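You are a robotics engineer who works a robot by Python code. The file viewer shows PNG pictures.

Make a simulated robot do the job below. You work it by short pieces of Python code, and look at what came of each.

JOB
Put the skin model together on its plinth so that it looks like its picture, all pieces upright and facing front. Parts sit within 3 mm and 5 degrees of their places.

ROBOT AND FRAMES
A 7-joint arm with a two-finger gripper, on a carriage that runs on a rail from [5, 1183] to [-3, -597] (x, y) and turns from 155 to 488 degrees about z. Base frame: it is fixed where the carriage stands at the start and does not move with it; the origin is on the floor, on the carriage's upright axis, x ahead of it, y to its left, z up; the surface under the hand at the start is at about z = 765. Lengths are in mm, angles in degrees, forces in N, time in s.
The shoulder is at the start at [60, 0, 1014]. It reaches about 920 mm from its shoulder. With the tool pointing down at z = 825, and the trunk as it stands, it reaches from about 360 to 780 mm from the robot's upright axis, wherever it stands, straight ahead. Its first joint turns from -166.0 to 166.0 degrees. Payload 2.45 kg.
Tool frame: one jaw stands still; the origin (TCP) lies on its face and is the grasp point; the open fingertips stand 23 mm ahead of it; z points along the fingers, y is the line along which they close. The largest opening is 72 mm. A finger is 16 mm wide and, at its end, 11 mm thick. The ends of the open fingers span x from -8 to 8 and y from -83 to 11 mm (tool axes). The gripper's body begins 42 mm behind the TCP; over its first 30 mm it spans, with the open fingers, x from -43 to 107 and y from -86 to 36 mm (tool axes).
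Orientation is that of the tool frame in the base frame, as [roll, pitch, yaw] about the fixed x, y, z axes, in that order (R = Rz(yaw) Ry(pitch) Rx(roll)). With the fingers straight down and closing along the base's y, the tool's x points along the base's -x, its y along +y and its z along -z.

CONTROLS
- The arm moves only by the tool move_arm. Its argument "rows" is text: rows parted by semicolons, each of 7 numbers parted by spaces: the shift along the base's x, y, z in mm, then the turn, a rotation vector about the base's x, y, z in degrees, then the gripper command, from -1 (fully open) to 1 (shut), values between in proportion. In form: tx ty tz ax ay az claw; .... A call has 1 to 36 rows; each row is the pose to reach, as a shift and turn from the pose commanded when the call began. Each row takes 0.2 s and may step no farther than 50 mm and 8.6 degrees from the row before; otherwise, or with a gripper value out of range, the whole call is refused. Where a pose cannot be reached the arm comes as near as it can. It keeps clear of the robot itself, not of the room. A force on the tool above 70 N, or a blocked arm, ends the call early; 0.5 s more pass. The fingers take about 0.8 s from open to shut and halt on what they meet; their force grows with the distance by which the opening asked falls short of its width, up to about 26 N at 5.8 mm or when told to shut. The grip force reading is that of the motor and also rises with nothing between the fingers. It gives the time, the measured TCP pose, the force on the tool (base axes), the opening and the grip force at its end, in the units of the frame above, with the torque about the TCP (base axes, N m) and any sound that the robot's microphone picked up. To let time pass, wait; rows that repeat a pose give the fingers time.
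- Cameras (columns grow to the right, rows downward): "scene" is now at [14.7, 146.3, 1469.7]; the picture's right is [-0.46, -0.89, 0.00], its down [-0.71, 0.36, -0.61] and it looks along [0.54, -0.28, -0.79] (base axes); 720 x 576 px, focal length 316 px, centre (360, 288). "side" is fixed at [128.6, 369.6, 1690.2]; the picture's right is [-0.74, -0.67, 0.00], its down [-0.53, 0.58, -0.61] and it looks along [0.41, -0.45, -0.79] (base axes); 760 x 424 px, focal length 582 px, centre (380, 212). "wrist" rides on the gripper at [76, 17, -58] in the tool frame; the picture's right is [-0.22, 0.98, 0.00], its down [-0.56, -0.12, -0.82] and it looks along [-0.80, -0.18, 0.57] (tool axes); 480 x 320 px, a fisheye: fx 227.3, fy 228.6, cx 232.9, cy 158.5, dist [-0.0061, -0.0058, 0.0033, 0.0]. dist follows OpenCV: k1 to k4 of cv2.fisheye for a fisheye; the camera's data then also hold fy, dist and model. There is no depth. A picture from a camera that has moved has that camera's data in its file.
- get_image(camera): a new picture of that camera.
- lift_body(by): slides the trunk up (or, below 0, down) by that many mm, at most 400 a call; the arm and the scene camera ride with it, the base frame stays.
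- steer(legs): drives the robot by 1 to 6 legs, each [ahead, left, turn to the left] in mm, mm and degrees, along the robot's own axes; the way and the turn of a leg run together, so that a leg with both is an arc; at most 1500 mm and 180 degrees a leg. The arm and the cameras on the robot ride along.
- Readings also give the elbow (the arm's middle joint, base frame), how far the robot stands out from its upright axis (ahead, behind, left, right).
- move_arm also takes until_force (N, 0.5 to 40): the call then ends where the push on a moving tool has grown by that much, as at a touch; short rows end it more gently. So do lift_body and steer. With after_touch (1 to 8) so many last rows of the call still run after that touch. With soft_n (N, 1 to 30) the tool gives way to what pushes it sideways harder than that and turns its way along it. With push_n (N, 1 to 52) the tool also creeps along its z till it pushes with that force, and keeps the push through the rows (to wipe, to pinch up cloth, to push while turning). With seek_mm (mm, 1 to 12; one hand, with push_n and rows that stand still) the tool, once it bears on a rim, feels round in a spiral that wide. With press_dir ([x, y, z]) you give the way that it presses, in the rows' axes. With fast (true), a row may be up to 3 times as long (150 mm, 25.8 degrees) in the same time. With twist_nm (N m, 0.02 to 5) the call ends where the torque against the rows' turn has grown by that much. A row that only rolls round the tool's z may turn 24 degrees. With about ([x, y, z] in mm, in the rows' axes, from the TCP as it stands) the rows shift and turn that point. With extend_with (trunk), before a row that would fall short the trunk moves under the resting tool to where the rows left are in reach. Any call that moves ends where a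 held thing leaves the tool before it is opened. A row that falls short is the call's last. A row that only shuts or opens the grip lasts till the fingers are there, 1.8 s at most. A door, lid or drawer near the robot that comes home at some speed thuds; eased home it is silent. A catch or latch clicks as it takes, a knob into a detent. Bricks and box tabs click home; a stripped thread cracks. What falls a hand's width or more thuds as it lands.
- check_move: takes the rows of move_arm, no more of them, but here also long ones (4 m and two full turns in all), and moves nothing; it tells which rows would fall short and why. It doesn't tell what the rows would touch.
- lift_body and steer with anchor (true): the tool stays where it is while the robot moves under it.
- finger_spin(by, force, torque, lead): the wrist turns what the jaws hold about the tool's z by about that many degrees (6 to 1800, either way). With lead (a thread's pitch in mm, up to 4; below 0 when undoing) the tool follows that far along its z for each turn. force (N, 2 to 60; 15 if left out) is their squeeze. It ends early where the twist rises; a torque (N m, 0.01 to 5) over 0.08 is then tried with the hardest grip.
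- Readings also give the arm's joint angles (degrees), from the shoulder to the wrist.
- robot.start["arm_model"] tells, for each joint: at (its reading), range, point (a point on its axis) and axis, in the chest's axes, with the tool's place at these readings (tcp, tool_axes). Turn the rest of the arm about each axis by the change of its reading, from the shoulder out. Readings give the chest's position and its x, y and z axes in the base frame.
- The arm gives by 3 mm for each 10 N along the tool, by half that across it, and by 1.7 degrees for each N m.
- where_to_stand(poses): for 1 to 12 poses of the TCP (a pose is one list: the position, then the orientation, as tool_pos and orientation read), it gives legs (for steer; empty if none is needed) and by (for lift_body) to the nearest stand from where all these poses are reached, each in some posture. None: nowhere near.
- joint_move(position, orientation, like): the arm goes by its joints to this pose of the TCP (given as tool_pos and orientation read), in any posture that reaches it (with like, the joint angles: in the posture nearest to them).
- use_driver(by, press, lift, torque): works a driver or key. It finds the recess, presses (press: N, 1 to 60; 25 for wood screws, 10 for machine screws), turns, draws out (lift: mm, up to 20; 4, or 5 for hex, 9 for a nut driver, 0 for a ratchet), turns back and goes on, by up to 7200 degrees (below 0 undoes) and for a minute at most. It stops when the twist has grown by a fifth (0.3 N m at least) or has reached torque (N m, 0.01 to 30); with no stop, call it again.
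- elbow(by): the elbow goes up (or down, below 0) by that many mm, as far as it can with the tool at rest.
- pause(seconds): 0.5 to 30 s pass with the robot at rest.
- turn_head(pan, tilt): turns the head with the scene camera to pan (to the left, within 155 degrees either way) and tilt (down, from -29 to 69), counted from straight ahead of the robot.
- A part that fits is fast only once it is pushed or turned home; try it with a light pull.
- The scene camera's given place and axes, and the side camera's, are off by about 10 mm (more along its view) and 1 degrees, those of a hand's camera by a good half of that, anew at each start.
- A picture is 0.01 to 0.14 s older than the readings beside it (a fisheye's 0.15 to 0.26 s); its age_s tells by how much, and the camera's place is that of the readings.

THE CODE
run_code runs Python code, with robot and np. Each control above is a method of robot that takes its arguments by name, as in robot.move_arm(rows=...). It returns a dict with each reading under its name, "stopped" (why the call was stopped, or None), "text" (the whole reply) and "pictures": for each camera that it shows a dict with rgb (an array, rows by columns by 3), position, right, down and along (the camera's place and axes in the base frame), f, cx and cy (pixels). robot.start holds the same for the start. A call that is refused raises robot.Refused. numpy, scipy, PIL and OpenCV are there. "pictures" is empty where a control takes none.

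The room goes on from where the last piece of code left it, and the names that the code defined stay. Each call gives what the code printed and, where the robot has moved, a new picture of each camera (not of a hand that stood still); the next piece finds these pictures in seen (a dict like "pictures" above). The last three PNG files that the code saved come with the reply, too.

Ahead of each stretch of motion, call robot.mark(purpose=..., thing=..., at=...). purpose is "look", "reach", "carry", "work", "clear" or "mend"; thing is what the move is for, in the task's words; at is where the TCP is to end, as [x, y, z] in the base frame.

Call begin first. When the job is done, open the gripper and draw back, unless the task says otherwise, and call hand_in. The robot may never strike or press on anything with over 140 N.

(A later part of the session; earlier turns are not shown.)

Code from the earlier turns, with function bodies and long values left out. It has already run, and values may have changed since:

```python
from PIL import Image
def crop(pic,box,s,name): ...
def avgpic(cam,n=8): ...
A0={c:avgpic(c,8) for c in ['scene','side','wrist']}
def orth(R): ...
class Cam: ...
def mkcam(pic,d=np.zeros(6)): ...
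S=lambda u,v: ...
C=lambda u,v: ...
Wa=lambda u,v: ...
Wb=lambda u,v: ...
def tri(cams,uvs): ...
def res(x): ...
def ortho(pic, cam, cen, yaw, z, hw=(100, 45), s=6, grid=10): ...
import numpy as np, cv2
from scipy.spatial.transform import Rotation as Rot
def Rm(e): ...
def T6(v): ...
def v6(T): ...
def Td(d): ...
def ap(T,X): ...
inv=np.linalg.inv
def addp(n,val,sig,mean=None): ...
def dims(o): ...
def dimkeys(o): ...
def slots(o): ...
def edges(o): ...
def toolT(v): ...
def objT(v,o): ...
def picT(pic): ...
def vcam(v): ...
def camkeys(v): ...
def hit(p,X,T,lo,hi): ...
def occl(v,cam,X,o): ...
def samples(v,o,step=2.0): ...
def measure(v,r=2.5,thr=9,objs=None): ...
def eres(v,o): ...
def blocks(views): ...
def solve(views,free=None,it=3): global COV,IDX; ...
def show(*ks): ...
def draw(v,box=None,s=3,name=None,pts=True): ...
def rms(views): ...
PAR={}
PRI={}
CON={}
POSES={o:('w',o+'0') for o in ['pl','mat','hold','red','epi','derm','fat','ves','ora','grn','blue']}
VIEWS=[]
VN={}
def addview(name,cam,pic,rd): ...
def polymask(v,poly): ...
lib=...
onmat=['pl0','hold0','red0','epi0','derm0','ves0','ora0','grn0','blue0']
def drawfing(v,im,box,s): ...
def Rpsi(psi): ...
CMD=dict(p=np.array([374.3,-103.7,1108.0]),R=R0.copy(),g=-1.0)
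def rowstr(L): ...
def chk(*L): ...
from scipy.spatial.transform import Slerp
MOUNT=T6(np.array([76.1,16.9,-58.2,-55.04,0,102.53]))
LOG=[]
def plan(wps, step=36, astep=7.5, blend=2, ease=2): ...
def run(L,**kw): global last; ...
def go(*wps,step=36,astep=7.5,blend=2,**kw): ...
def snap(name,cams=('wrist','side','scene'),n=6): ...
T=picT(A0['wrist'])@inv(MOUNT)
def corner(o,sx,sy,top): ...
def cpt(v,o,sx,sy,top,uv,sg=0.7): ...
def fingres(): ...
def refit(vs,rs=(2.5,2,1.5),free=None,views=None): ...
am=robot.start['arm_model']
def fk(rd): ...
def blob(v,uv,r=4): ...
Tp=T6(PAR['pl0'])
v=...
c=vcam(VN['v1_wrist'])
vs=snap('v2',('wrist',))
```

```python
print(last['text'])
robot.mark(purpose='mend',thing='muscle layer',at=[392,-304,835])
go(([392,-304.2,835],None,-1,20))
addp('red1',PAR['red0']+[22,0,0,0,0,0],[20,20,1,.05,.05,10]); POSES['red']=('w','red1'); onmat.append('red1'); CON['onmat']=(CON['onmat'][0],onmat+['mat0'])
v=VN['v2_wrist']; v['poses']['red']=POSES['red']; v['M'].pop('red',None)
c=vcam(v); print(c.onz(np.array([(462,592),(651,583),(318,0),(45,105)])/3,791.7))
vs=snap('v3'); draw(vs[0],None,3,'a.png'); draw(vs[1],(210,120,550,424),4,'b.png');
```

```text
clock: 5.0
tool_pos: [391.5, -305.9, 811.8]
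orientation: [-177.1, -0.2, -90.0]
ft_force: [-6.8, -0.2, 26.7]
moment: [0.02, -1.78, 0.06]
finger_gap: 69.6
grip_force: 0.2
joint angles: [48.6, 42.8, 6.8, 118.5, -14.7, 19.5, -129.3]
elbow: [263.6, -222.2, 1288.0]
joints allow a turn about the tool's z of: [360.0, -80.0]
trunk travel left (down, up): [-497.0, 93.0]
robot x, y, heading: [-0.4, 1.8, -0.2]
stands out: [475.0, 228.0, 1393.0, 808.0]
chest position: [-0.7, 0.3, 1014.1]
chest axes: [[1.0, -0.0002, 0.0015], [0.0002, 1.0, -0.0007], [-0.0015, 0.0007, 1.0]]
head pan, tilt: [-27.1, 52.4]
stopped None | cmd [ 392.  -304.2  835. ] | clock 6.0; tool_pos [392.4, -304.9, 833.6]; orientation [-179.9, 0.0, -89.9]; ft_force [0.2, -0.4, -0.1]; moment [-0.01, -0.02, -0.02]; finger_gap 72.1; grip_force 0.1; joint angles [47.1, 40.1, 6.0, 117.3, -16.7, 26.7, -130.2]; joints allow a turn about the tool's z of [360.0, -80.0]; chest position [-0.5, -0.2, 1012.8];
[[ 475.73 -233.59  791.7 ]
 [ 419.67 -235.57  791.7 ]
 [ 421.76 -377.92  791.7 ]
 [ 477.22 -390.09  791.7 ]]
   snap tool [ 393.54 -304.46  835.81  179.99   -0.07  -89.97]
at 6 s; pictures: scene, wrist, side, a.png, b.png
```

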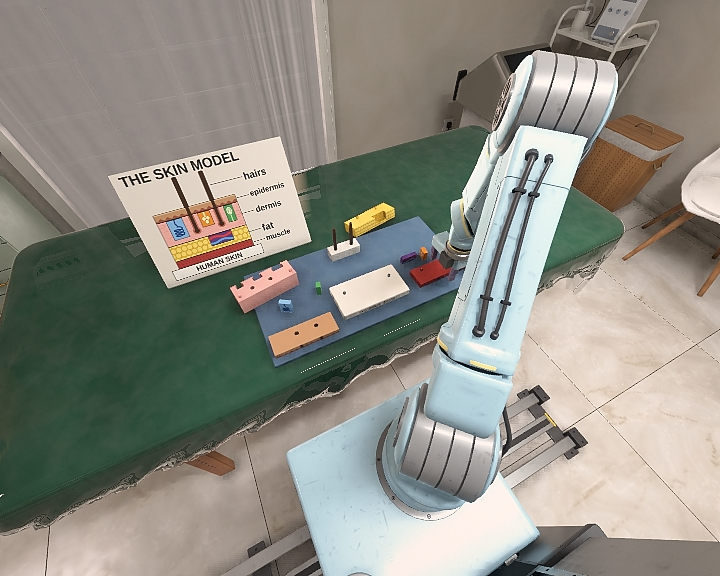

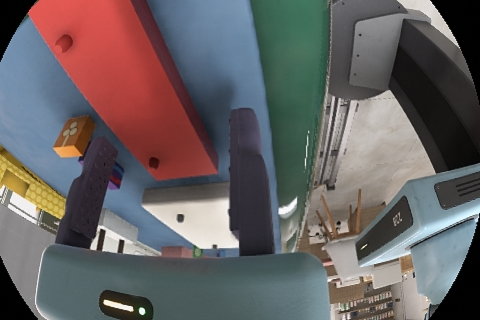

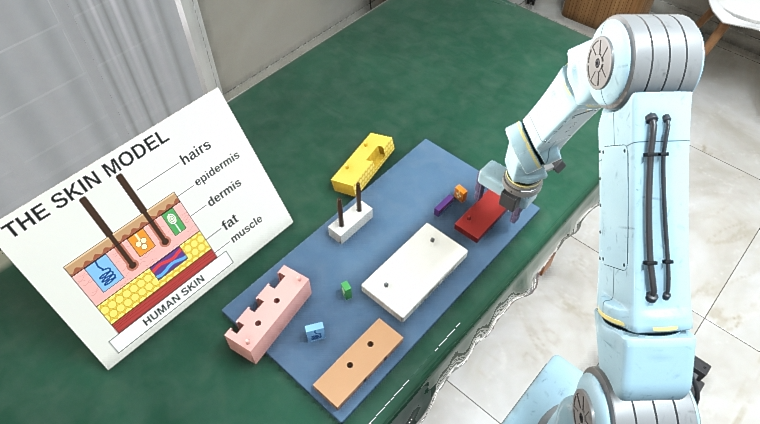

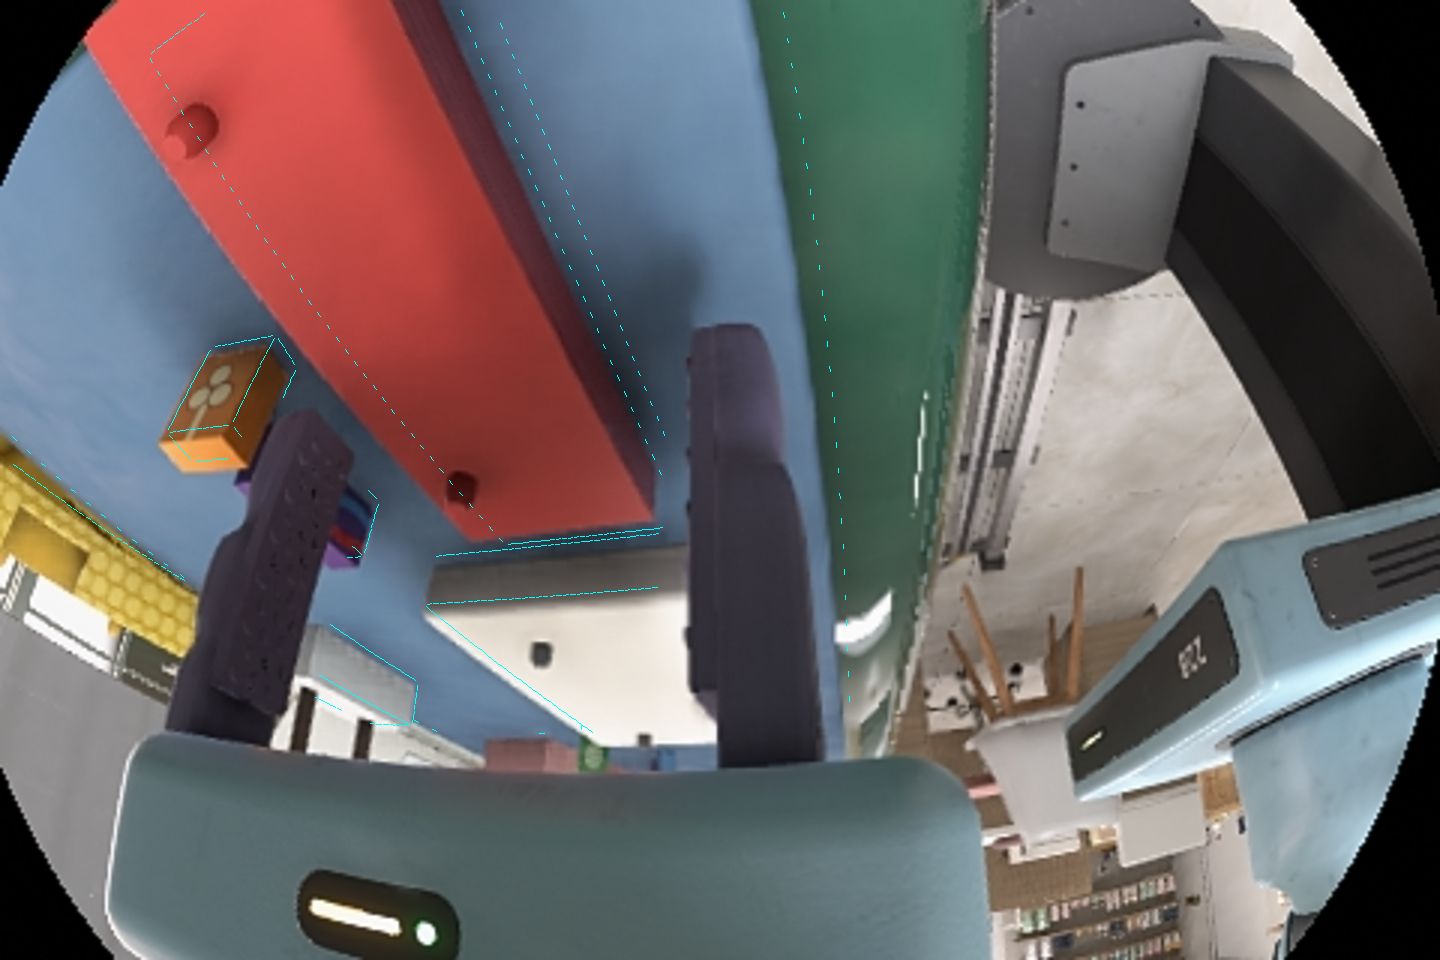

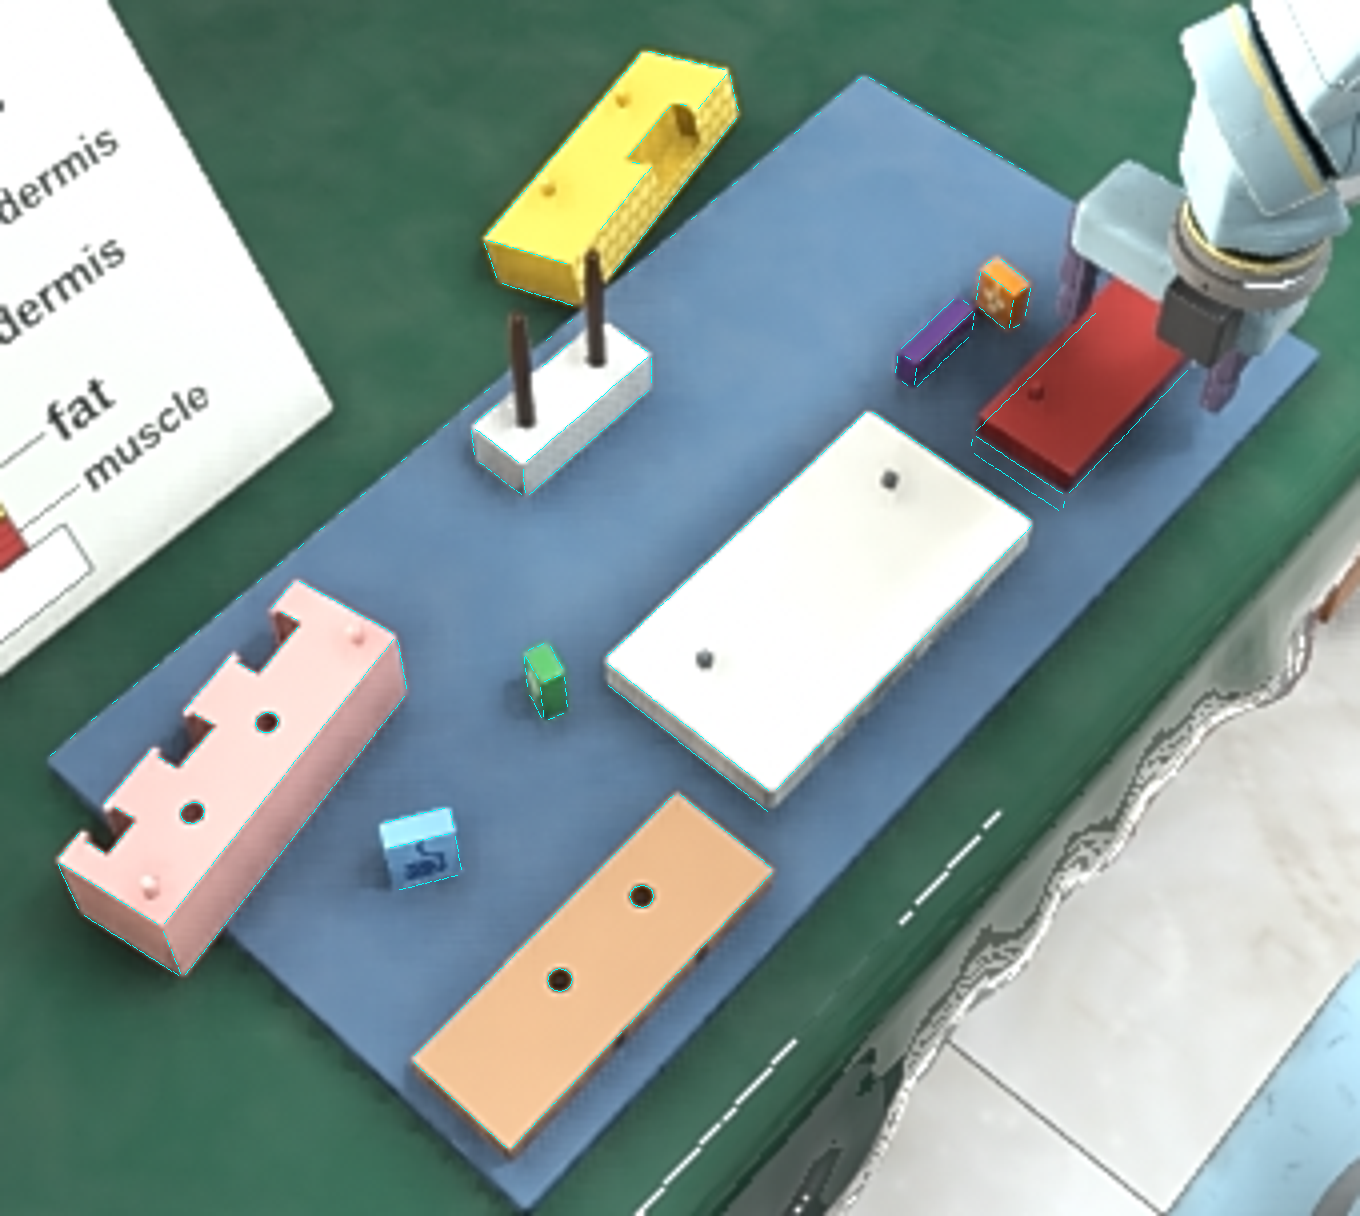

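```python
for v in vs: VIEWS.remove(v)
def wait(t=0.5):
    global last
    last=robot.pause(seconds=t); print('   rest:',*['%s %s;'%(k,last[k]) for k in last if k not in('pictures','text','stopped','stands out','chest axes','head pan, tilt','elbow','trunk travel left (down, up)','robot x, y, heading',"joints allow a turn about the tool's z of")])
def snap(name,cams=('wrist','side','scene'),n=6,free=True):
    out=[]; pics={c:avgpic(c,n) for c in cams}; Tc=picT(pics['wrist'])@inv(MOUNT)
    Tt=T6(np.r_[last['tool_pos'],last['orientation']]); T=np.eye(4)
    T[:3,3]=np.mean([Tc[:3,3],Tt[:3,3]]+([CMD['p']] if free else []),0); T[:3,:3]=orth(Tc[:3,:3]+Tt[:3,:3])
    for c in cams:
        v=addview(name,c,pics[c],last); v['tool']=T; v['cmd']=dict(CMD); v['Tc']=Tc; v['Tt']=Tt; VIEWS.append(v); out.append(v)
        if c=='wrist': v['T']=T@MOUNT; PRI['n_'+v['name']][1][:]=[.45,.45,.45,.1,.1,.1]
        else: v['w']=0.5
        if c=='scene': PRI['ns_'+v['name']][1][:]=[1,1,1,.15,.15,.15]
    print('   snap tool',v6(T),'cam-derived',v6(Tc)); return out
def report(v):
    T=toolT(v); print(v['name'],'tool',v6(T),'| minus cmd',T[:3,3]-v['cmd']['p'],np.degrees(Rot.from_matrix(T[:3,:3]@v['cmd']['R'].T).as_rotvec()),'| minus reading',T[:3,3]-v['Tt'][:3,3],'| minus cam',T[:3,3]-v['Tc'][:3,3])
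# earlier wrist views: v0 = mean of both readings; v1, v2 may lag
v=VN['v0_wrist']; v['tool']=v['tool'].copy(); v['tool'][:3,3]=np.mean([v['tool'][:3,3],robot.start['tool_pos'],[373.6,-103.4,1108.3]],0); v['T']=v['tool']@MOUNT
PRI['n_v1_wrist'][1][:]=[1,1.5,1.5,.2,.2,.5]; PRI['n_v2_wrist'][1][:]=[.8,.8,1,.3,.3,.3]
wait()
PAR['red1'][[0,1,5]]=[449,-315,1.0]
vs=snap('v3')
polymask(vs[2],[(480,215),(440,340),(720,340),(720,215)])
refit([vs[0],VN['v2_wrist']],(8,5,3),free=['red1','n_v3_wrist','n_v2_wrist'],views=[vs[0],VN['v2_wrist']])
refit(VIEWS,(2,1.5)); rms(VIEWS); show(*PAR); report(vs[0]); draw(vs[0],None,3,'a.png');
```

```text
rest: clock 6.5; tool_pos [392.3, -304.9, 833.4]; orientation [180.0, 0.0, -90.0]; ft_force [-0.4, -0.7, 0.0]; mean force [0.08, -0.05, 0.36]; moment [0.02, -0.02, 0.0]; finger_gap 72.1; grip_force 0.0; joint angles [47.0, 40.1, 5.9, 117.3, -16.7, 26.7, -130.1]; chest position [-0.5, -0.2, 1012.9];
   snap tool [ 392.59 -304.51  834.67  179.95   -0.02  -89.99] cam-derived [ 393.47 -304.44  835.61  179.89   -0.05  -89.98]
v0_side side {'pl': (154, 0.1), 'mat': (38, 0.17), 'hold': (75, 0.08), 'red': (72, 0.06), 'epi': (133, 0.05), 'derm': (216, 0.06), 'fat': (115, 0.12), 'ves': (35, 0.09), 'ora': (17, 0.26), 'grn': (24, 0.25), 'blue': (26, 0.13)}
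v0_scene scene {'pl': (128, 0.11), 'mat': (65, 0.09), 'hold': (45, 0.04), 'red': (51, 0.06), 'epi': (106, 0.06), 'derm': (120, 0.07), 'fat': (52, 0.11), 'ves': (20, 0.07), 'ora': (10, 0.37), 'grn': (11, 0.12), 'blue': (20, 0.18)}
v0_wrist wrist {'pl': (127, 0.11), 'mat': (73, 0.23), 'hold': (35, 0.13), 'red': (99, 0.11), 'epi': (78, 0.08), 'derm': (166, 0.08), 'fat': (66, 0.1), 'ves': (36, 0.09), 'ora': (22, 0.18), 'grn': (21, 0.19), 'blue': (27, 0.17)}
v1_wrist wrist {'pl': (111, 0.26), 'mat': (30, 0.46), 'hold': (46, 0.06), 'red': (71, 0.14), 'derm': (56, 0.14), 'fat': (106, 0.09), 'ves': (73, 0.09), 'ora': (61, 0.13), 'grn': (16, 0.24), 'blue': (7, 0.21)}
v1_side side {'pl': (154, 0.14), 'mat': (63, 0.18), 'hold': (75, 0.11), 'red': (98, 0.1), 'epi': (133, 0.04), 'derm': (216, 0.07), 'fat': (115, 0.12), 'ves': (34, 0.13), 'ora': (20, 0.24), 'grn': (24, 0.27), 'blue': (26, 0.09)}
v1_scene scene {'pl': (128, 0.1), 'mat': (68, 0.08), 'hold': (46, 0.05), 'red': (57, 0.05), 'epi': (106, 0.07), 'derm': (120, 0.06), 'fat': (75, 0.08), 'ves': (20, 0.06), 'ora': (12, 0.2), 'grn': (11, 0.07), 'blue': (20, 0.17)}
v2_wrist wrist {'pl': (84, 0.31), 'mat': (11, 0.75), 'hold': (23, 0.12), 'red': (121, 0.21), 'fat': (57, 0.39), 'ves': (9, 0.04), 'ora': (67, 0.13)}
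v3_wrist wrist {'pl': (86, 0.17), 'mat': (17, 0.71), 'hold': (47, 0.1), 'red': (131, 0.2), 'derm': (6, 0.2), 'fat': (28, 0.16), 'ves': (13, 0.1), 'ora': (70, 0.12), 'grn': (2, 0.13)}
v3_side side {'pl': (154, 0.13), 'mat': (50, 0.16), 'hold': (75, 0.12), 'red': (58, 0.16), 'epi': (133, 0.05), 'derm': (216, 0.07), 'fat': (115, 0.11), 'ves': (33, 0.15), 'ora': (24, 0.2), 'grn': (24, 0.29), 'blue': (25, 0.12)}
v3_scene scene {'pl': (128, 0.11), 'mat': (67, 0.08), 'hold': (46, 0.05), 'red': (30, 0.08), 'epi': (106, 0.07), 'derm': (120, 0.08), 'fat': (74, 0.11), 'ves': (21, 0.1), 'ora': (10, 0.07), 'grn': (11, 0.12), 'blue': (20, 0.16)}
c_side [ -0.86  -3.3  -16.8    0.28   0.25   0.45] +- [2.58 1.86 4.57 0.12 0.16 0.17]
i_side [ 0.14 -0.24  0.56] +- [0.36 0.9  0.94]
c_scene [ 1.36 -3.68  9.38 -0.31 -0.67 -0.61] +- [2.24 1.71 4.12 0.19 0.18 0.18]
i_scene [ 0.15 -0.06  0.08] +- [0.43 0.78 0.88]
c_wrist [-0.54 -3.78  1.25  0.23  0.39 -0.17] +- [0.55 0.47 0.87 0.14 0.22 0.13]
i_wrist [-0.01 -0.16  0.3 ] +- [0.17 0.68 0.56]
slab [ 55.68 161.14] +- [0.17 0.42]
H_red [14.94] +- [0.16]
H_fat [31.5] +- [0.18]
H_derm [49.81] +- [0.25]
H_epi [15.29] +- [0.37]
slot [16.21  3.    3.  ] +- [0.16 0.5  0.5 ]
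s_ves [-22.54  49.44  22.  ] +- [0.51 0.75 1.  ]
s_blue [48.19 30.62 39.5 ] +- [0.28 0.44 1.  ]
s_ora [-9.08 24.45 30.  ] +- [0.24 0.43 1.  ]
s_grn [-58.27  18.33  34.5 ] +- [0.27 0.41 1.  ]
holes [  6.15  16.05 -34.18   4.68   4.83] +- [0.1  0.13 0.15 0.08 0.07]
d_pl [100.14 190.02  19.8 ] +- [0.32 0.48 0.16]
pegs [14.5 67.5  7. ] +- [1.5 1.5 1.5]
d_mat [302.45 579.91   2.  ] +- [1.22 1.51 0.  ]
d_hold [34.59 90.63 27.09] +- [0.28 0.37 0.18]
d_ves [11.81 47.64 20.78] +- [0.18 0.24 0.18]
d_blue [12.11 29.45 39.5 ] +- [0.23 0.49 0.39]
d_ora [11.82 23.98 28.83] +- [0.12 0.18 0.14]
d_grn [11.76 17.61 34.03] +- [0.25 0.31 0.33]
pl0 [ 464.91 -102.88  777.85    0.     -0.02    0.01] +- [0.69 0.57 0.64 0.04 0.05 0.22]
mat0 [ 523.01 -102.58  775.76    0.      0.     -0.05] +- [0.9  0.75 0.64 0.02 0.02 0.23]
hold0 [ 631.02 -103.13  777.75   -0.     -0.01   -0.1 ] +- [0.85 0.93 0.65 0.05 0.05 0.29]
red0 [ 420.12 -304.03  777.69   -0.01    0.01    0.08] +- [0.54 0.53 0.65 0.05 0.05 0.23]
epi0 [419.87  98.11 777.76   0.    -0.     0.08] +- [1.3  0.88 0.65 0.05 0.05 0.23]
derm0 [591.53 140.28 777.69  -0.03   0.01 190.22] +- [1.45 1.18 0.65 0.05 0.05 0.21]
fat0 [ 716.56 -237.29  771.86   -0.05   12.07   11.36] +- [0.93 1.16 0.73 0.15 0.24 0.28]
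ves0 [ 520.63 -258.93  777.77   -0.      0.      0.16] +- [0.54 0.57 0.65 0.05 0.05 0.35]
ora0 [ 512.83 -304.1   777.83    0.01    0.    -97.76] +- [0.57 0.57 0.65 0.05 0.05 0.39]
grn0 [ 527.66   16.58  777.78    0.     -0.   -111.42] +- [1.05 0.84 0.65 0.05 0.05 1.14]
blue0 [509.05 112.12 777.79   0.    -0.   -32.85] +- [1.35 1.   0.65 0.05 0.05 0.75]
ns_v0_scene [-0.01  0.01  0.01 -0.   -0.01 -0.  ] +- [0.48 0.47 0.44 0.07 0.07 0.07]
n_v0_wrist [-0.11  0.34 -0.19  0.02 -0.04  0.04] +- [0.46 0.47 0.46 0.08 0.08 0.08]
n_v1_wrist [ 0.15  0.42 -0.6   0.11  0.02  0.07] +- [0.39 0.45 0.44 0.09 0.09 0.08]
ns_v1_scene [ 0.01 -0.03  0.03  0.   -0.01 -0.01] +- [0.48 0.48 0.45 0.07 0.07 0.07]
fing [ 7.64  0.16 23.   73.03] +- [0.25 0.28 0.46 0.54]
n_v2_wrist [ 0.51 -0.24 -0.35 -0.47  0.04 -0.09] +- [0.39 0.38 0.42 0.09 0.1  0.1 ]
red1 [ 448.03 -315.22  777.7    -0.02    0.02    0.8 ] +- [0.52 0.58 0.64 0.05 0.05 0.22]
n_v3_wrist [ 0.09  0.11  0.32 -0.    0.04 -0.04] +- [0.36 0.37 0.37 0.08 0.08 0.08]
ns_v3_scene [ 0.01 -0.   -0.13 -0.01 -0.    0.  ] +- [0.89 0.87 0.74 0.08 0.08 0.08]
v3_wrist tool [ 392.48 -304.6   834.34  179.95   -0.06  -89.95] | minus cmd [ 0.48 -0.4  -0.66] [-0.06  0.05  0.05] | minus reading [0.18 0.3  0.94] | minus cam [-0.99 -0.16 -1.26]
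at 7 s; pictures: scene, wrist, side, a.png
```

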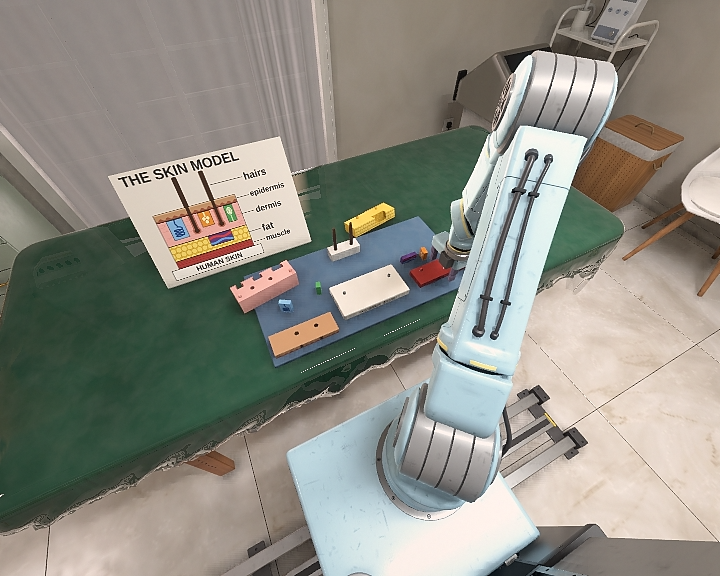

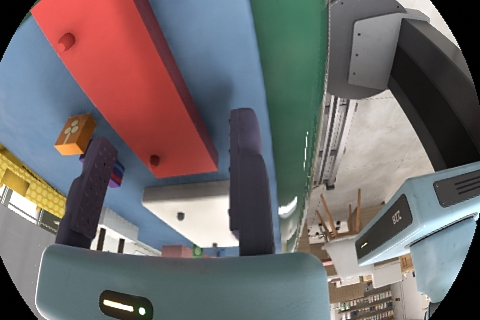

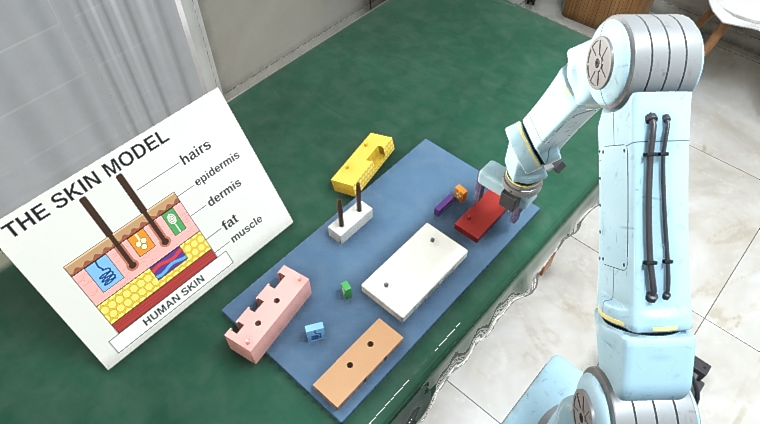

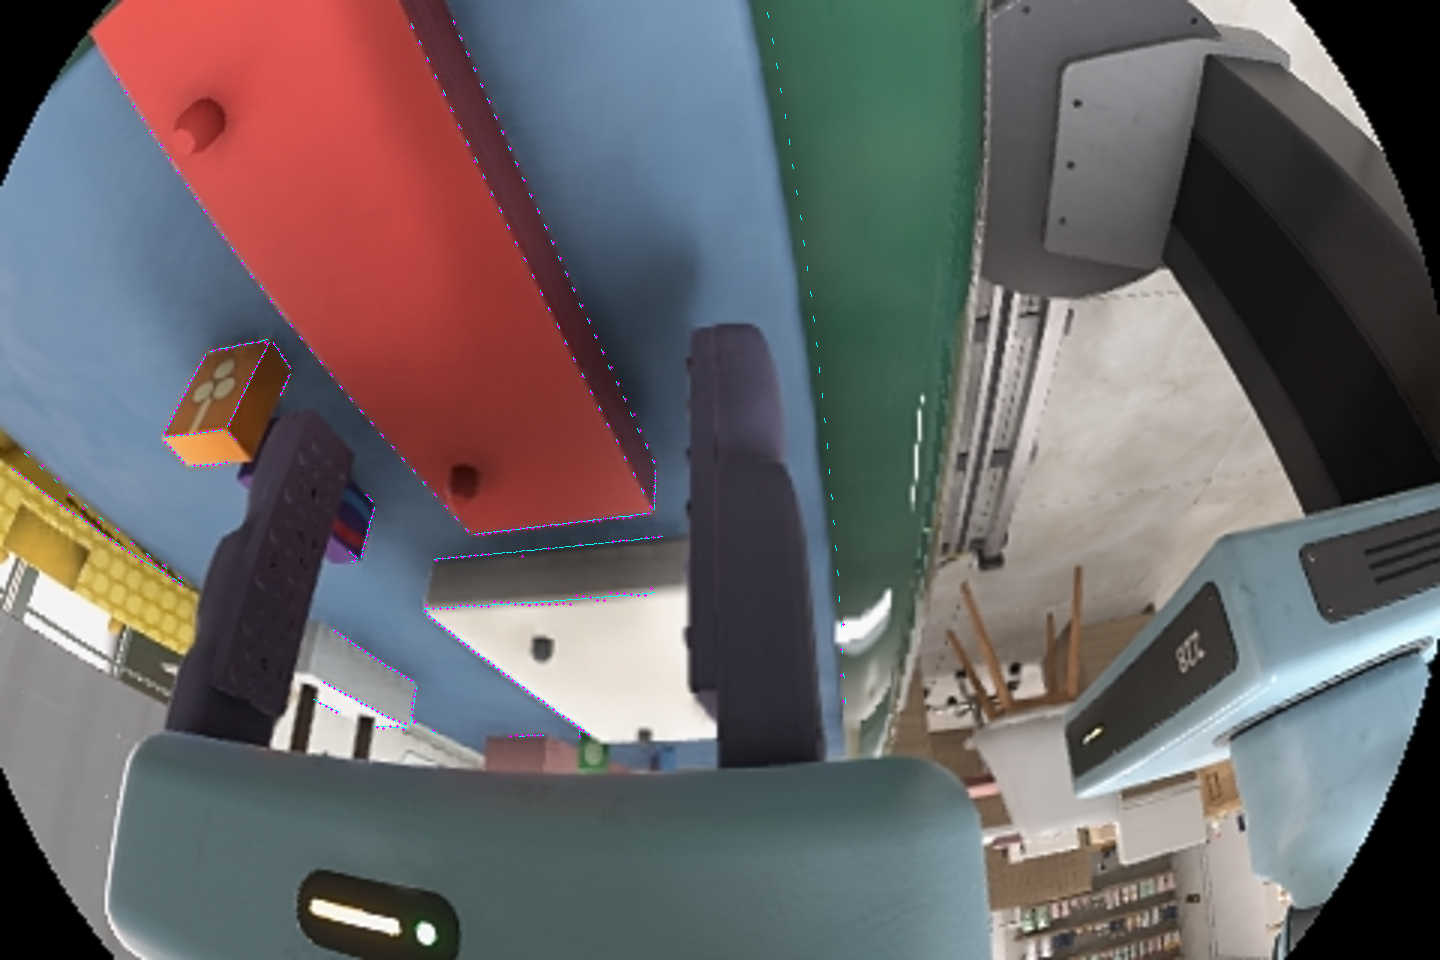

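```python
G=lambda gap:1-2*gap/72.2
for v in VIEWS: v['poses'].pop('mat',None); v.get('M',{}).pop('mat',None)
POSES.pop('mat')
BODY=np.zeros((320,480),np.uint8); cv2.fillPoly(BODY,[np.int32([(30,320),(36,250),(52,240),(130,250),(200,254),(305,248),(328,262),(334,320)])],1); BODY=BODY>0
lib=lib.replace("    else: B+=[((-43,-90,-100),(25,40,-41))]\n","").replace("<238\n","<238\n    if v['cam']=='wrist': ok&=~BODY[np.clip(uv[:,1].astype(int),0,h-1),np.clip(uv[:,0].astype(int),0,w-1)]\n"); exec(lib)
Tr=T6(PAR['red1']); p=ap(Tr,[-27.85-1.8,0,25.3]); print(p)
robot.mark(purpose='reach',thing='muscle layer',at=list(p))
go((p+[0,0,20],Rpsi(90.8),G(62),15))
if 60<last['finger_gap']<64:
    go((p,None,None,8),blend=1,until_force=6)
    if not last['stopped']:
        run([(p+[1.2,0,0],CMD['R'],G(54)),(p+[1.2,0,0],CMD['R'],1),(p+[1.2,0,0],CMD['R'],1)])
```

```text
[ 418.39 -315.62  803.02]
stopped None | cmd [ 418.39 -315.62  823.02] | clock 7.8; tool_pos [417.6, -315.6, 820.7]; orientation [179.8, 0.2, -89.4]; ft_force [0.3, -0.2, -0.6]; moment [0.01, 0.05, -0.04]; finger_gap 62.4; grip_force 0.0; joint angles [45.9, 43.7, 6.1, 111.6, -17.5, 29.3, -130.3]; joints allow a turn about the tool's z of [360.0, -70.0]; chest position [-0.5, -0.3, 1012.9];
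stopped None | cmd [ 418.39 -315.62  803.02] | clock 9.2; tool_pos [418.5, -317.1, 802.5]; orientation [179.9, 0.0, -89.0]; ft_force [-0.9, 0.3, -0.2]; moment [-0.01, 0.0, 0.0]; finger_gap 62.4; grip_force 0.1; joint angles [45.7, 46.1, 5.8, 111.4, -17.6, 26.8, -129.4]; joints allow a turn about the tool's z of [360.0, -80.0]; chest position [-0.6, -0.2, 1012.9];
stopped None | cmd [ 419.59 -315.62  803.02] | clock 10.1; tool_pos [420.5, -316.5, 801.5]; orientation [179.9, 0.0, -89.0]; ft_force [0.5, -0.3, 2.5]; mean force [0.21, -0.31, 2.97]; moment [0.01, 0.03, 0.02]; finger_gap 54.5; grip_force 25.8; joint angles [45.6, 46.1, 5.9, 111.2, -17.7, 26.9, -129.3]; joints allow a turn about the tool's z of [360.0, -80.0]; chest position [-0.6, -0.1, 1012.9];
at 10 s; pictures: scene, wrist, side
```

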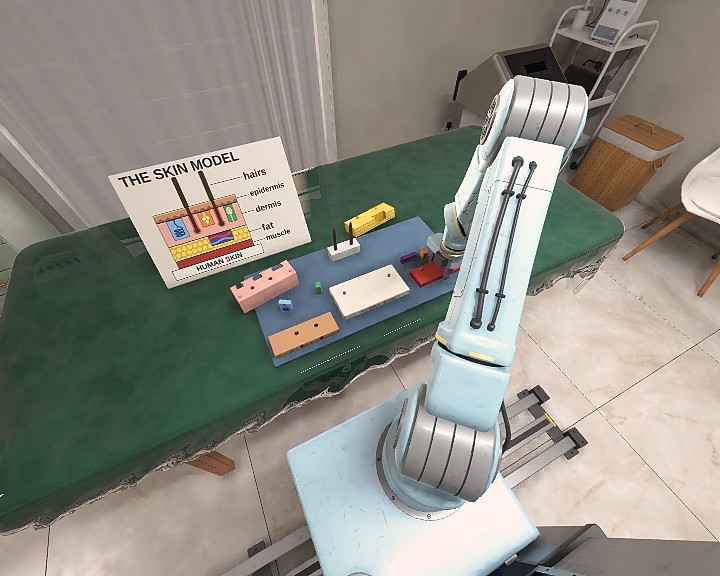

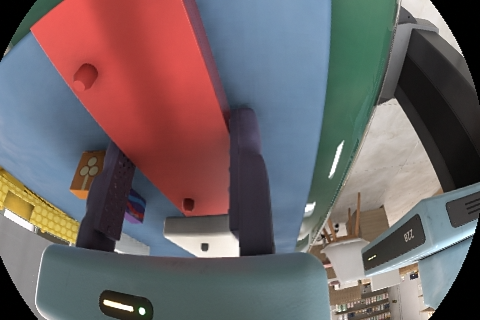

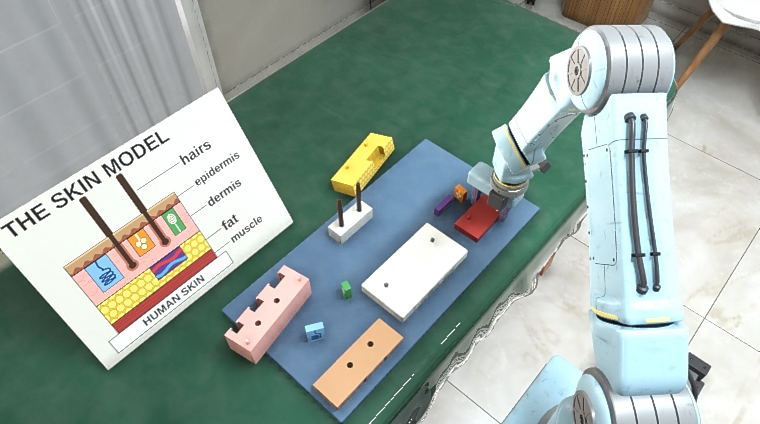

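```python
def cmdT():
    T=np.eye(4); T[:3,:3]=CMD['R']; T[:3,3]=CMD['p']; return T
def inhand(o,name):
    addp(name,v6(inv(cmdT())@T6(PAR[POSES[o][1]])),[3,3,3,1,3,1]); POSES[o]=('h',name)
def quick(vs,extra=(),rs=(5,3,2)):
    fr=list(extra)+[k for v in vs for k in camkeys(v)[2:]]
    refit(vs,rs,free=fr,views=vs); refit(vs,(1.5,))
def armmask(v):
    # hide the arm's links in a fixed camera's picture
    c=vcam(v); rd=v['rd']; T=np.eye(4); pts=[]
    for q,q0,p,a in zip(rd['joint angles'],am['at'],am['point'],am['axis']):
        a=np.array(a)/np.linalg.norm(a); J=np.eye(4); J[:3,:3]=Rot.from_rotvec(a*np.radians(q-q0)).as_matrix(); J[:3,3]=p-J[:3,:3]@p; T=T@J; pts.append(ap(T,p)+rd['chest position'])
    m=np.zeros(v['pic']['rgb'].shape[:2],np.uint8)
    for a,b,r in zip(pts[1:],pts[2:],(70,70,65,50,48)):
        for X in np.linspace(a,b,15):
            z=(X-c.p)@c.R[:,2]
            if z>30: cv2.circle(m,tuple(int(x) for x in c.proj(X)[0]),int(r*c.f/z),1,-1)
    v['mask']=m>0
_snap=snap
def snap(*a,**k):
    vs=_snap(*a,**k)
    for v in vs:
        if v['cam']!='wrist': armmask(v)
    return vs
inhand('red','redh')
vs=snap('v4',('wrist',)); quick(vs,['redh']); show('redh'); report(vs[0])
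def target(To,hname,dz=0):
    T=To@inv(T6(PAR[hname])); return T[:3,3]+[0,0,dz],T[:3,:3]
def ontop(o):
    v=PAR[POSES[o][1]]; return T6(np.r_[v[0],v[1],v[2]+dims(o)[2],0,0,v[5]])
p,R=target(ontop('pl'),'redh'); print(p,v6(np.c_[R,p]))
robot.mark(purpose='carry',thing='muscle layer',at=list(p))
go((CMD['p']+[0,0,52],),(p+[0,0,34],Rpsi(90)),(p+[0,0,13],None,None,14))
wait()
addp('redh2',PAR['redh'],[1,1,1,1,1,1]); POSES['red']=('h','redh2')
vs=snap('v5'); quick(vs,['redh2']); show('redh2','pl0'); report(vs[0]); rms(vs)
print('red in plinth',v6(inv(ontop('pl'))@objT(vs[0],'red')))
draw(vs[0],None,3,'a.png'); draw(vs[1],(330,170,510,330),6,'b.png');
```

```text
snap tool [ 420.14 -315.41  802.47  179.91    0.    -89.01] cam-derived [ 420.33 -314.12  802.88  179.93    0.    -89.02]
redh [  0.33 -27.43  24.15 180.07  -0.77 -90.06] +- [0.5  0.39 0.63 0.13 0.27 0.23]
v4_wrist tool [ 420.72 -315.5   802.33  179.91   -0.03  -89.  ] | minus cmd [ 1.13  0.12 -0.69] [-0.04  0.09  0.2 ] | minus reading [0.22 1.   0.83] | minus cam [ 0.39 -1.38 -0.55]
[ 436.97 -102.91  821.68] [ 436.97 -102.91  821.68 -179.23   -0.06  -90.17]
stopped None | cmd [ 436.97 -102.91  834.68] | clock 12.6; tool_pos [437.0, -102.0, 836.1]; orientation [180.0, 0.0, -90.1]; ft_force [1.4, -0.7, -0.5]; moment [0.0, 0.05, 0.03]; finger_gap 54.5; grip_force 25.7; joint angles [17.4, 36.1, 2.8, 128.9, -11.2, 17.6, -103.1]; joints allow a turn about the tool's z of [360.0, -120.0]; chest position [-0.4, -0.2, 1012.9];
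   rest: clock 13.1; tool_pos [436.9, -102.1, 836.4]; orientation [180.0, 0.0, -90.1]; ft_force [0.5, -0.4, 0.0]; mean force [0.67, -0.06, -0.99]; moment [0.0, 0.0, 0.02]; finger_gap 54.5; grip_force 26.1; joint angles [17.4, 36.1, 2.8, 129.0, -11.2, 17.6, -103.1]; chest position [-0.5, -0.2, 1012.9];
   snap tool [ 437.09 -102.43  835.71  179.93   -0.09  -90.07] cam-derived [ 437.41 -102.28  836.03  179.87   -0.17  -90.03]
redh2 [  0.07 -27.44  24.48 180.08  -0.17 -89.92] +- [0.39 0.33 0.52 0.12 0.28 0.19]
pl0 [ 465.04 -103.75  778.22   -0.     -0.01   -0.28] +- [0.4  0.42 0.53 0.04 0.05 0.14]
v5_wrist tool [ 437.04 -102.4   835.24  179.87   -0.13  -90.06] | minus cmd [0.07 0.51 0.56] [-0.13  0.13 -0.06] | minus reading [ 0.14 -0.3  -1.16] | minus cam [-0.37 -0.12 -0.79]
v5_wrist wrist {'pl': (27, 0.14), 'hold': (127, 0.08), 'red': (84, 0.14), 'epi': (58, 0.12), 'derm': (76, 0.16), 'grn': (36, 0.21), 'blue': (36, 0.39)}
v5_side side {'pl': (90, 0.22), 'hold': (76, 0.12), 'red': (48, 0.28), 'epi': (133, 0.05), 'derm': (216, 0.05), 'fat': (83, 0.11), 'grn': (24, 0.21), 'blue': (26, 0.1)}
v5_scene scene {'pl': (64, 0.28), 'hold': (19, 0.05), 'red': (19, 0.43), 'epi': (106, 0.07), 'derm': (120, 0.07), 'grn': (11, 0.17), 'blue': (20, 0.12)}
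red in plinth [-0.62  1.19 12.52 -0.05  0.3   0.14]
at 13 s; pictures: scene, wrist, side, a.png, b.png
```

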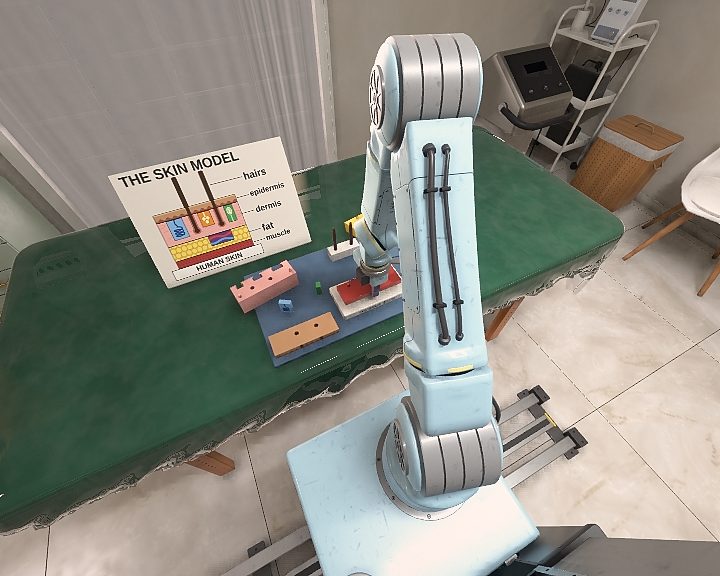

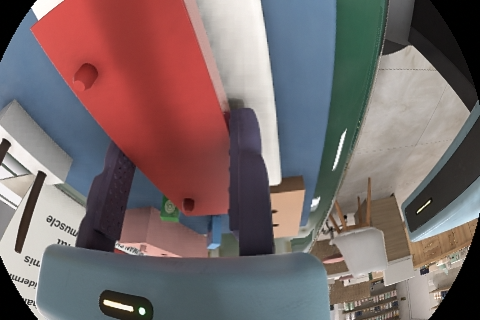

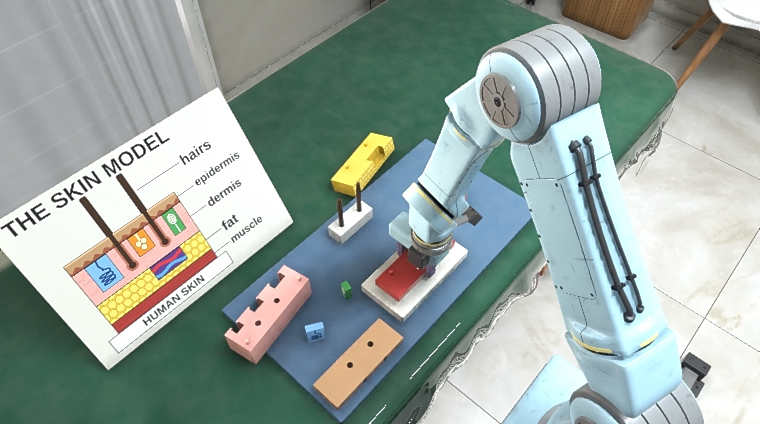

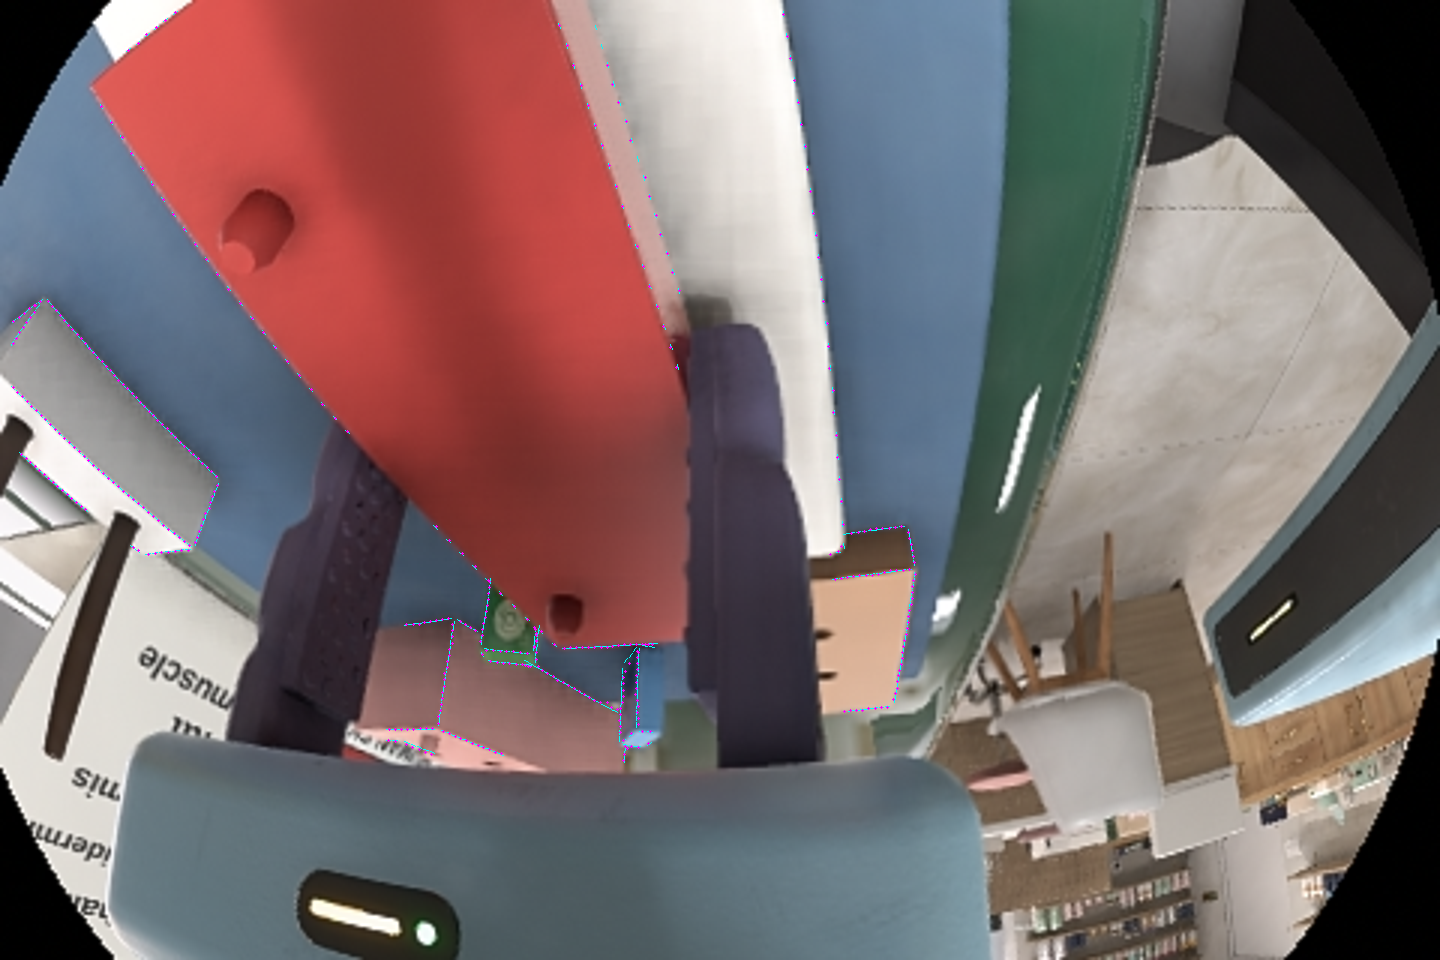

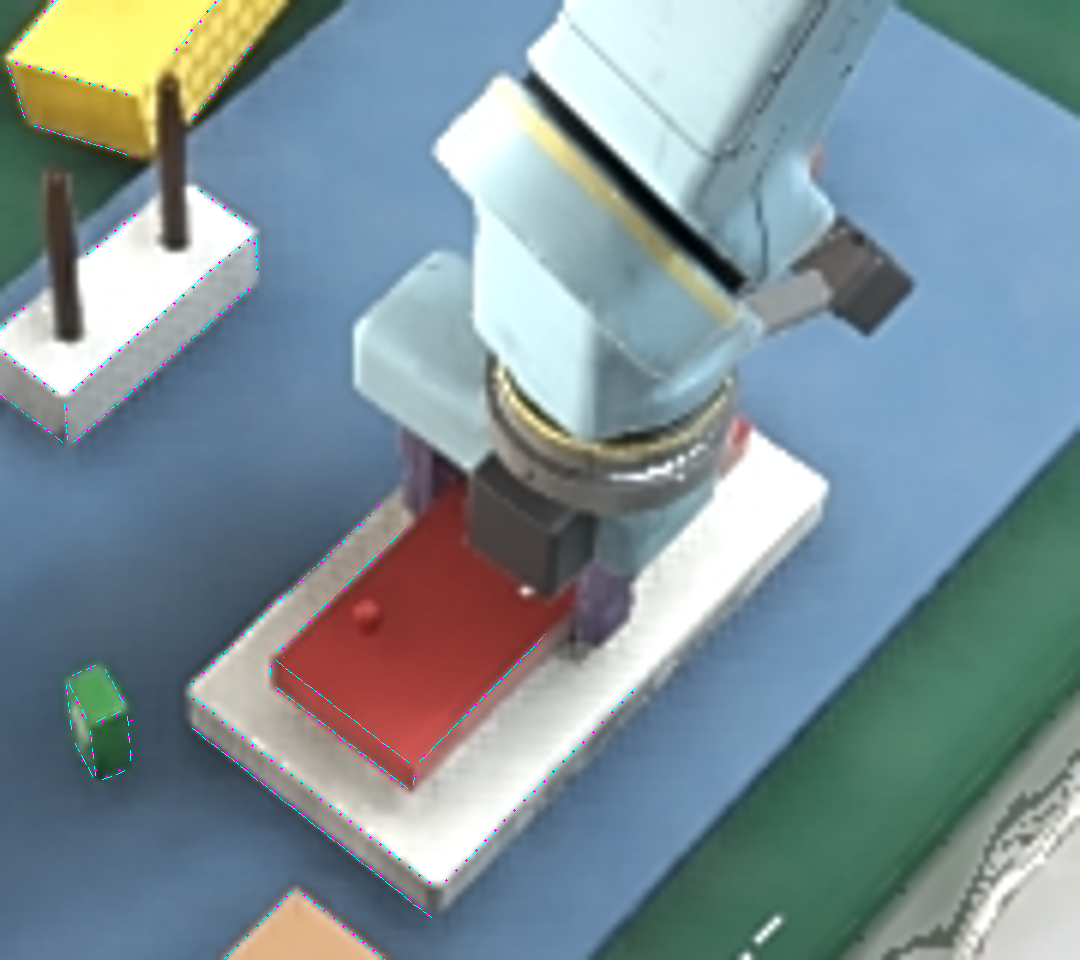

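```python
p0=CMD['p'].copy()
go((p0+[.6,-1.0,-3],Rpsi(89.9),None,4),(p0+[.6,-1.0,-13.8],None,None,3),blend=1,until_force=12)
wait()
vs=snap('v6',free=False); addp('redh3',PAR['redh2'],[1,1,1,1,1,1]); POSES['red']=('h','redh3')
for v in vs: v['poses']['red']=POSES['red']
quick(vs,['redh3']); report(vs[0]); print('red in plinth',v6(inv(ontop('pl'))@objT(vs[0],'red')))
```

```text
stopped stopped in row 6: the force on the tool changed by as much as was asked; the commanded pose now lies on the row's line, as far along as the tool got | cmd [ 436.6 -104.6  824. ] | clock 15.0; tool_pos [436.6, -104.6, 824.0]; orientation [180.0, 0.0, -90.1]; ft_force [-0.3, 0.6, 1.6]; moment [0.21, 0.07, 0.05]; finger_gap 54.5; grip_force 26.1; joint angles [17.4, 37.5, 2.6, 128.8, -11.1, 16.0, -102.4]; joints allow a turn about the tool's z of [360.0, -120.0]; chest position [-0.5, -0.2, 1012.7]; stopped in row 6 the force on the tool changed by as much as was asked; the commanded pose now lies on the row's line, as far along as the tool got;
   rest: clock 15.5; tool_pos [436.6, -104.7, 824.0]; orientation [180.0, 0.0, -90.1]; ft_force [-0.6, -0.1, 0.3]; mean force [-0.13, 0.07, 0.81]; moment [0.18, 0.0, 0.0]; finger_gap 54.5; grip_force 25.9; joint angles [17.4, 37.6, 2.6, 128.8, -11.1, 16.0, -102.4]; chest position [-0.5, -0.2, 1012.8];
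   snap tool [ 437.23 -104.67  824.61  179.94   -0.05  -90.11] cam-derived [ 437.85 -104.64  825.23  179.89   -0.1   -90.12]
v6_wrist tool [ 437.47 -104.13  825.23  179.92   -0.12  -90.08] | minus cmd [0.87 0.47 1.23] [-0.12  0.08  0.02] | minus reading [0.87 0.57 1.23] | minus cam [-0.38  0.52 -0.  ]
red in plinth [ 0.   -0.19  2.42  0.21  0.16  0.14]
at 16 s; pictures: scene, wrist, side
```

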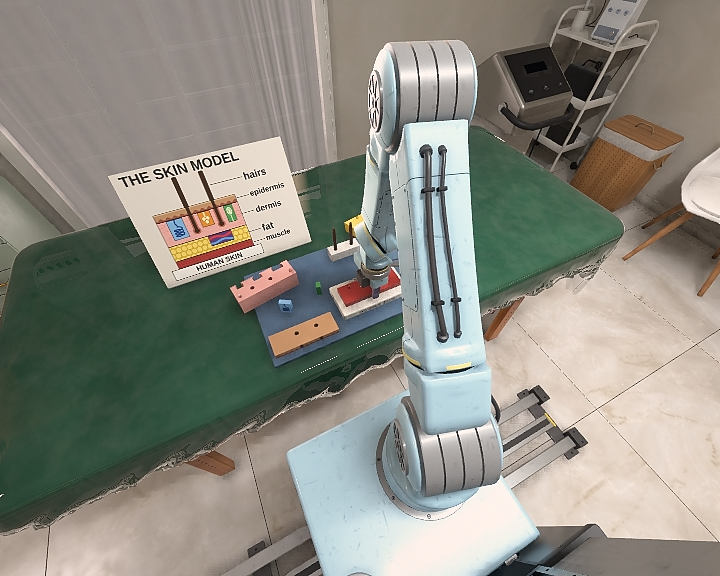

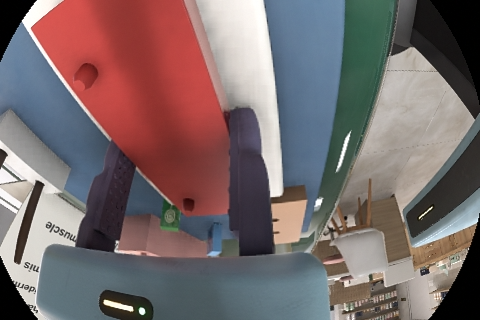

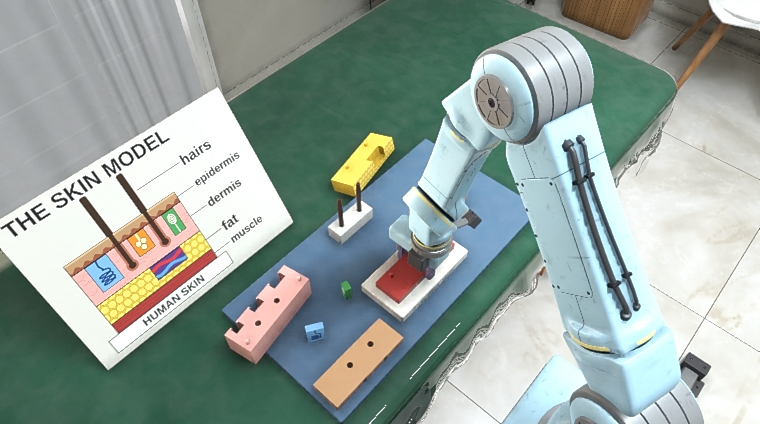

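```python
CMD['p']=np.array([p0[0]+.6,p0[1]-1.0,824.3])
robot.mark(purpose='work',thing='muscle layer',at=list(CMD['p']+[0,0,-3]))
go((CMD['p']+[0,0,-3.2],None,None,1.5),blend=1)
wait()
addp('redh4',PAR['redh3'],[1,1,1,1,1,1]); POSES['red']=('h','redh4')
vs=snap('v7',free=False)
quick(vs,['redh4']); report(vs[0]); show('redh4'); print('red in plinth',v6(inv(ontop('pl'))@objT(vs[0],'red')))
draw(vs[0],None,3,'a.png');
```

```text
stopped None | cmd [ 437.57 -103.91  821.1 ] | clock 16.5; tool_pos [436.6, -104.5, 824.0]; orientation [-179.9, 0.0, -90.1]; ft_force [0.0, 0.4, 9.6]; moment [0.3, 0.03, 0.07]; finger_gap 54.5; grip_force 26.0; joint angles [17.4, 37.6, 2.6, 128.8, -11.1, 15.8, -102.4]; joints allow a turn about the tool's z of [360.0, -120.0]; chest position [-0.9, -0.1, 1013.0];
   rest: clock 17.0; tool_pos [436.6, -104.5, 824.0]; orientation [-179.9, 0.0, -90.1]; ft_force [0.0, 0.7, 8.5]; mean force [-0.48, -0.06, 8.84]; moment [-0.35, -0.05, -0.06]; finger_gap 54.5; grip_force 25.7; joint angles [17.5, 37.6, 2.6, 128.8, -11.2, 15.8, -102.4]; chest position [-0.8, -0.1, 1012.9];
   snap tool [ 437.25 -104.5   824.59 -179.96   -0.04  -90.09] cam-derived [ 437.9  -104.51  825.19  179.98   -0.08  -90.08]
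v7_wrist tool [ 437.49 -104.12  825.05 -179.96   -0.07  -90.06] | minus cmd [-0.08 -0.21  3.95] [-0.07 -0.04  0.04] | minus reading [0.89 0.38 1.05] | minus cam [-0.4   0.39 -0.13]
redh4 [ -0.05 -27.56  24.65 180.3   -0.14 -89.93] +- [0.33 0.3  0.42 0.11 0.25 0.17]
red in plinth [0.05 0.   2.4  0.23 0.11 0.2 ]
at 17 s; pictures: scene, wrist, side, a.png
```

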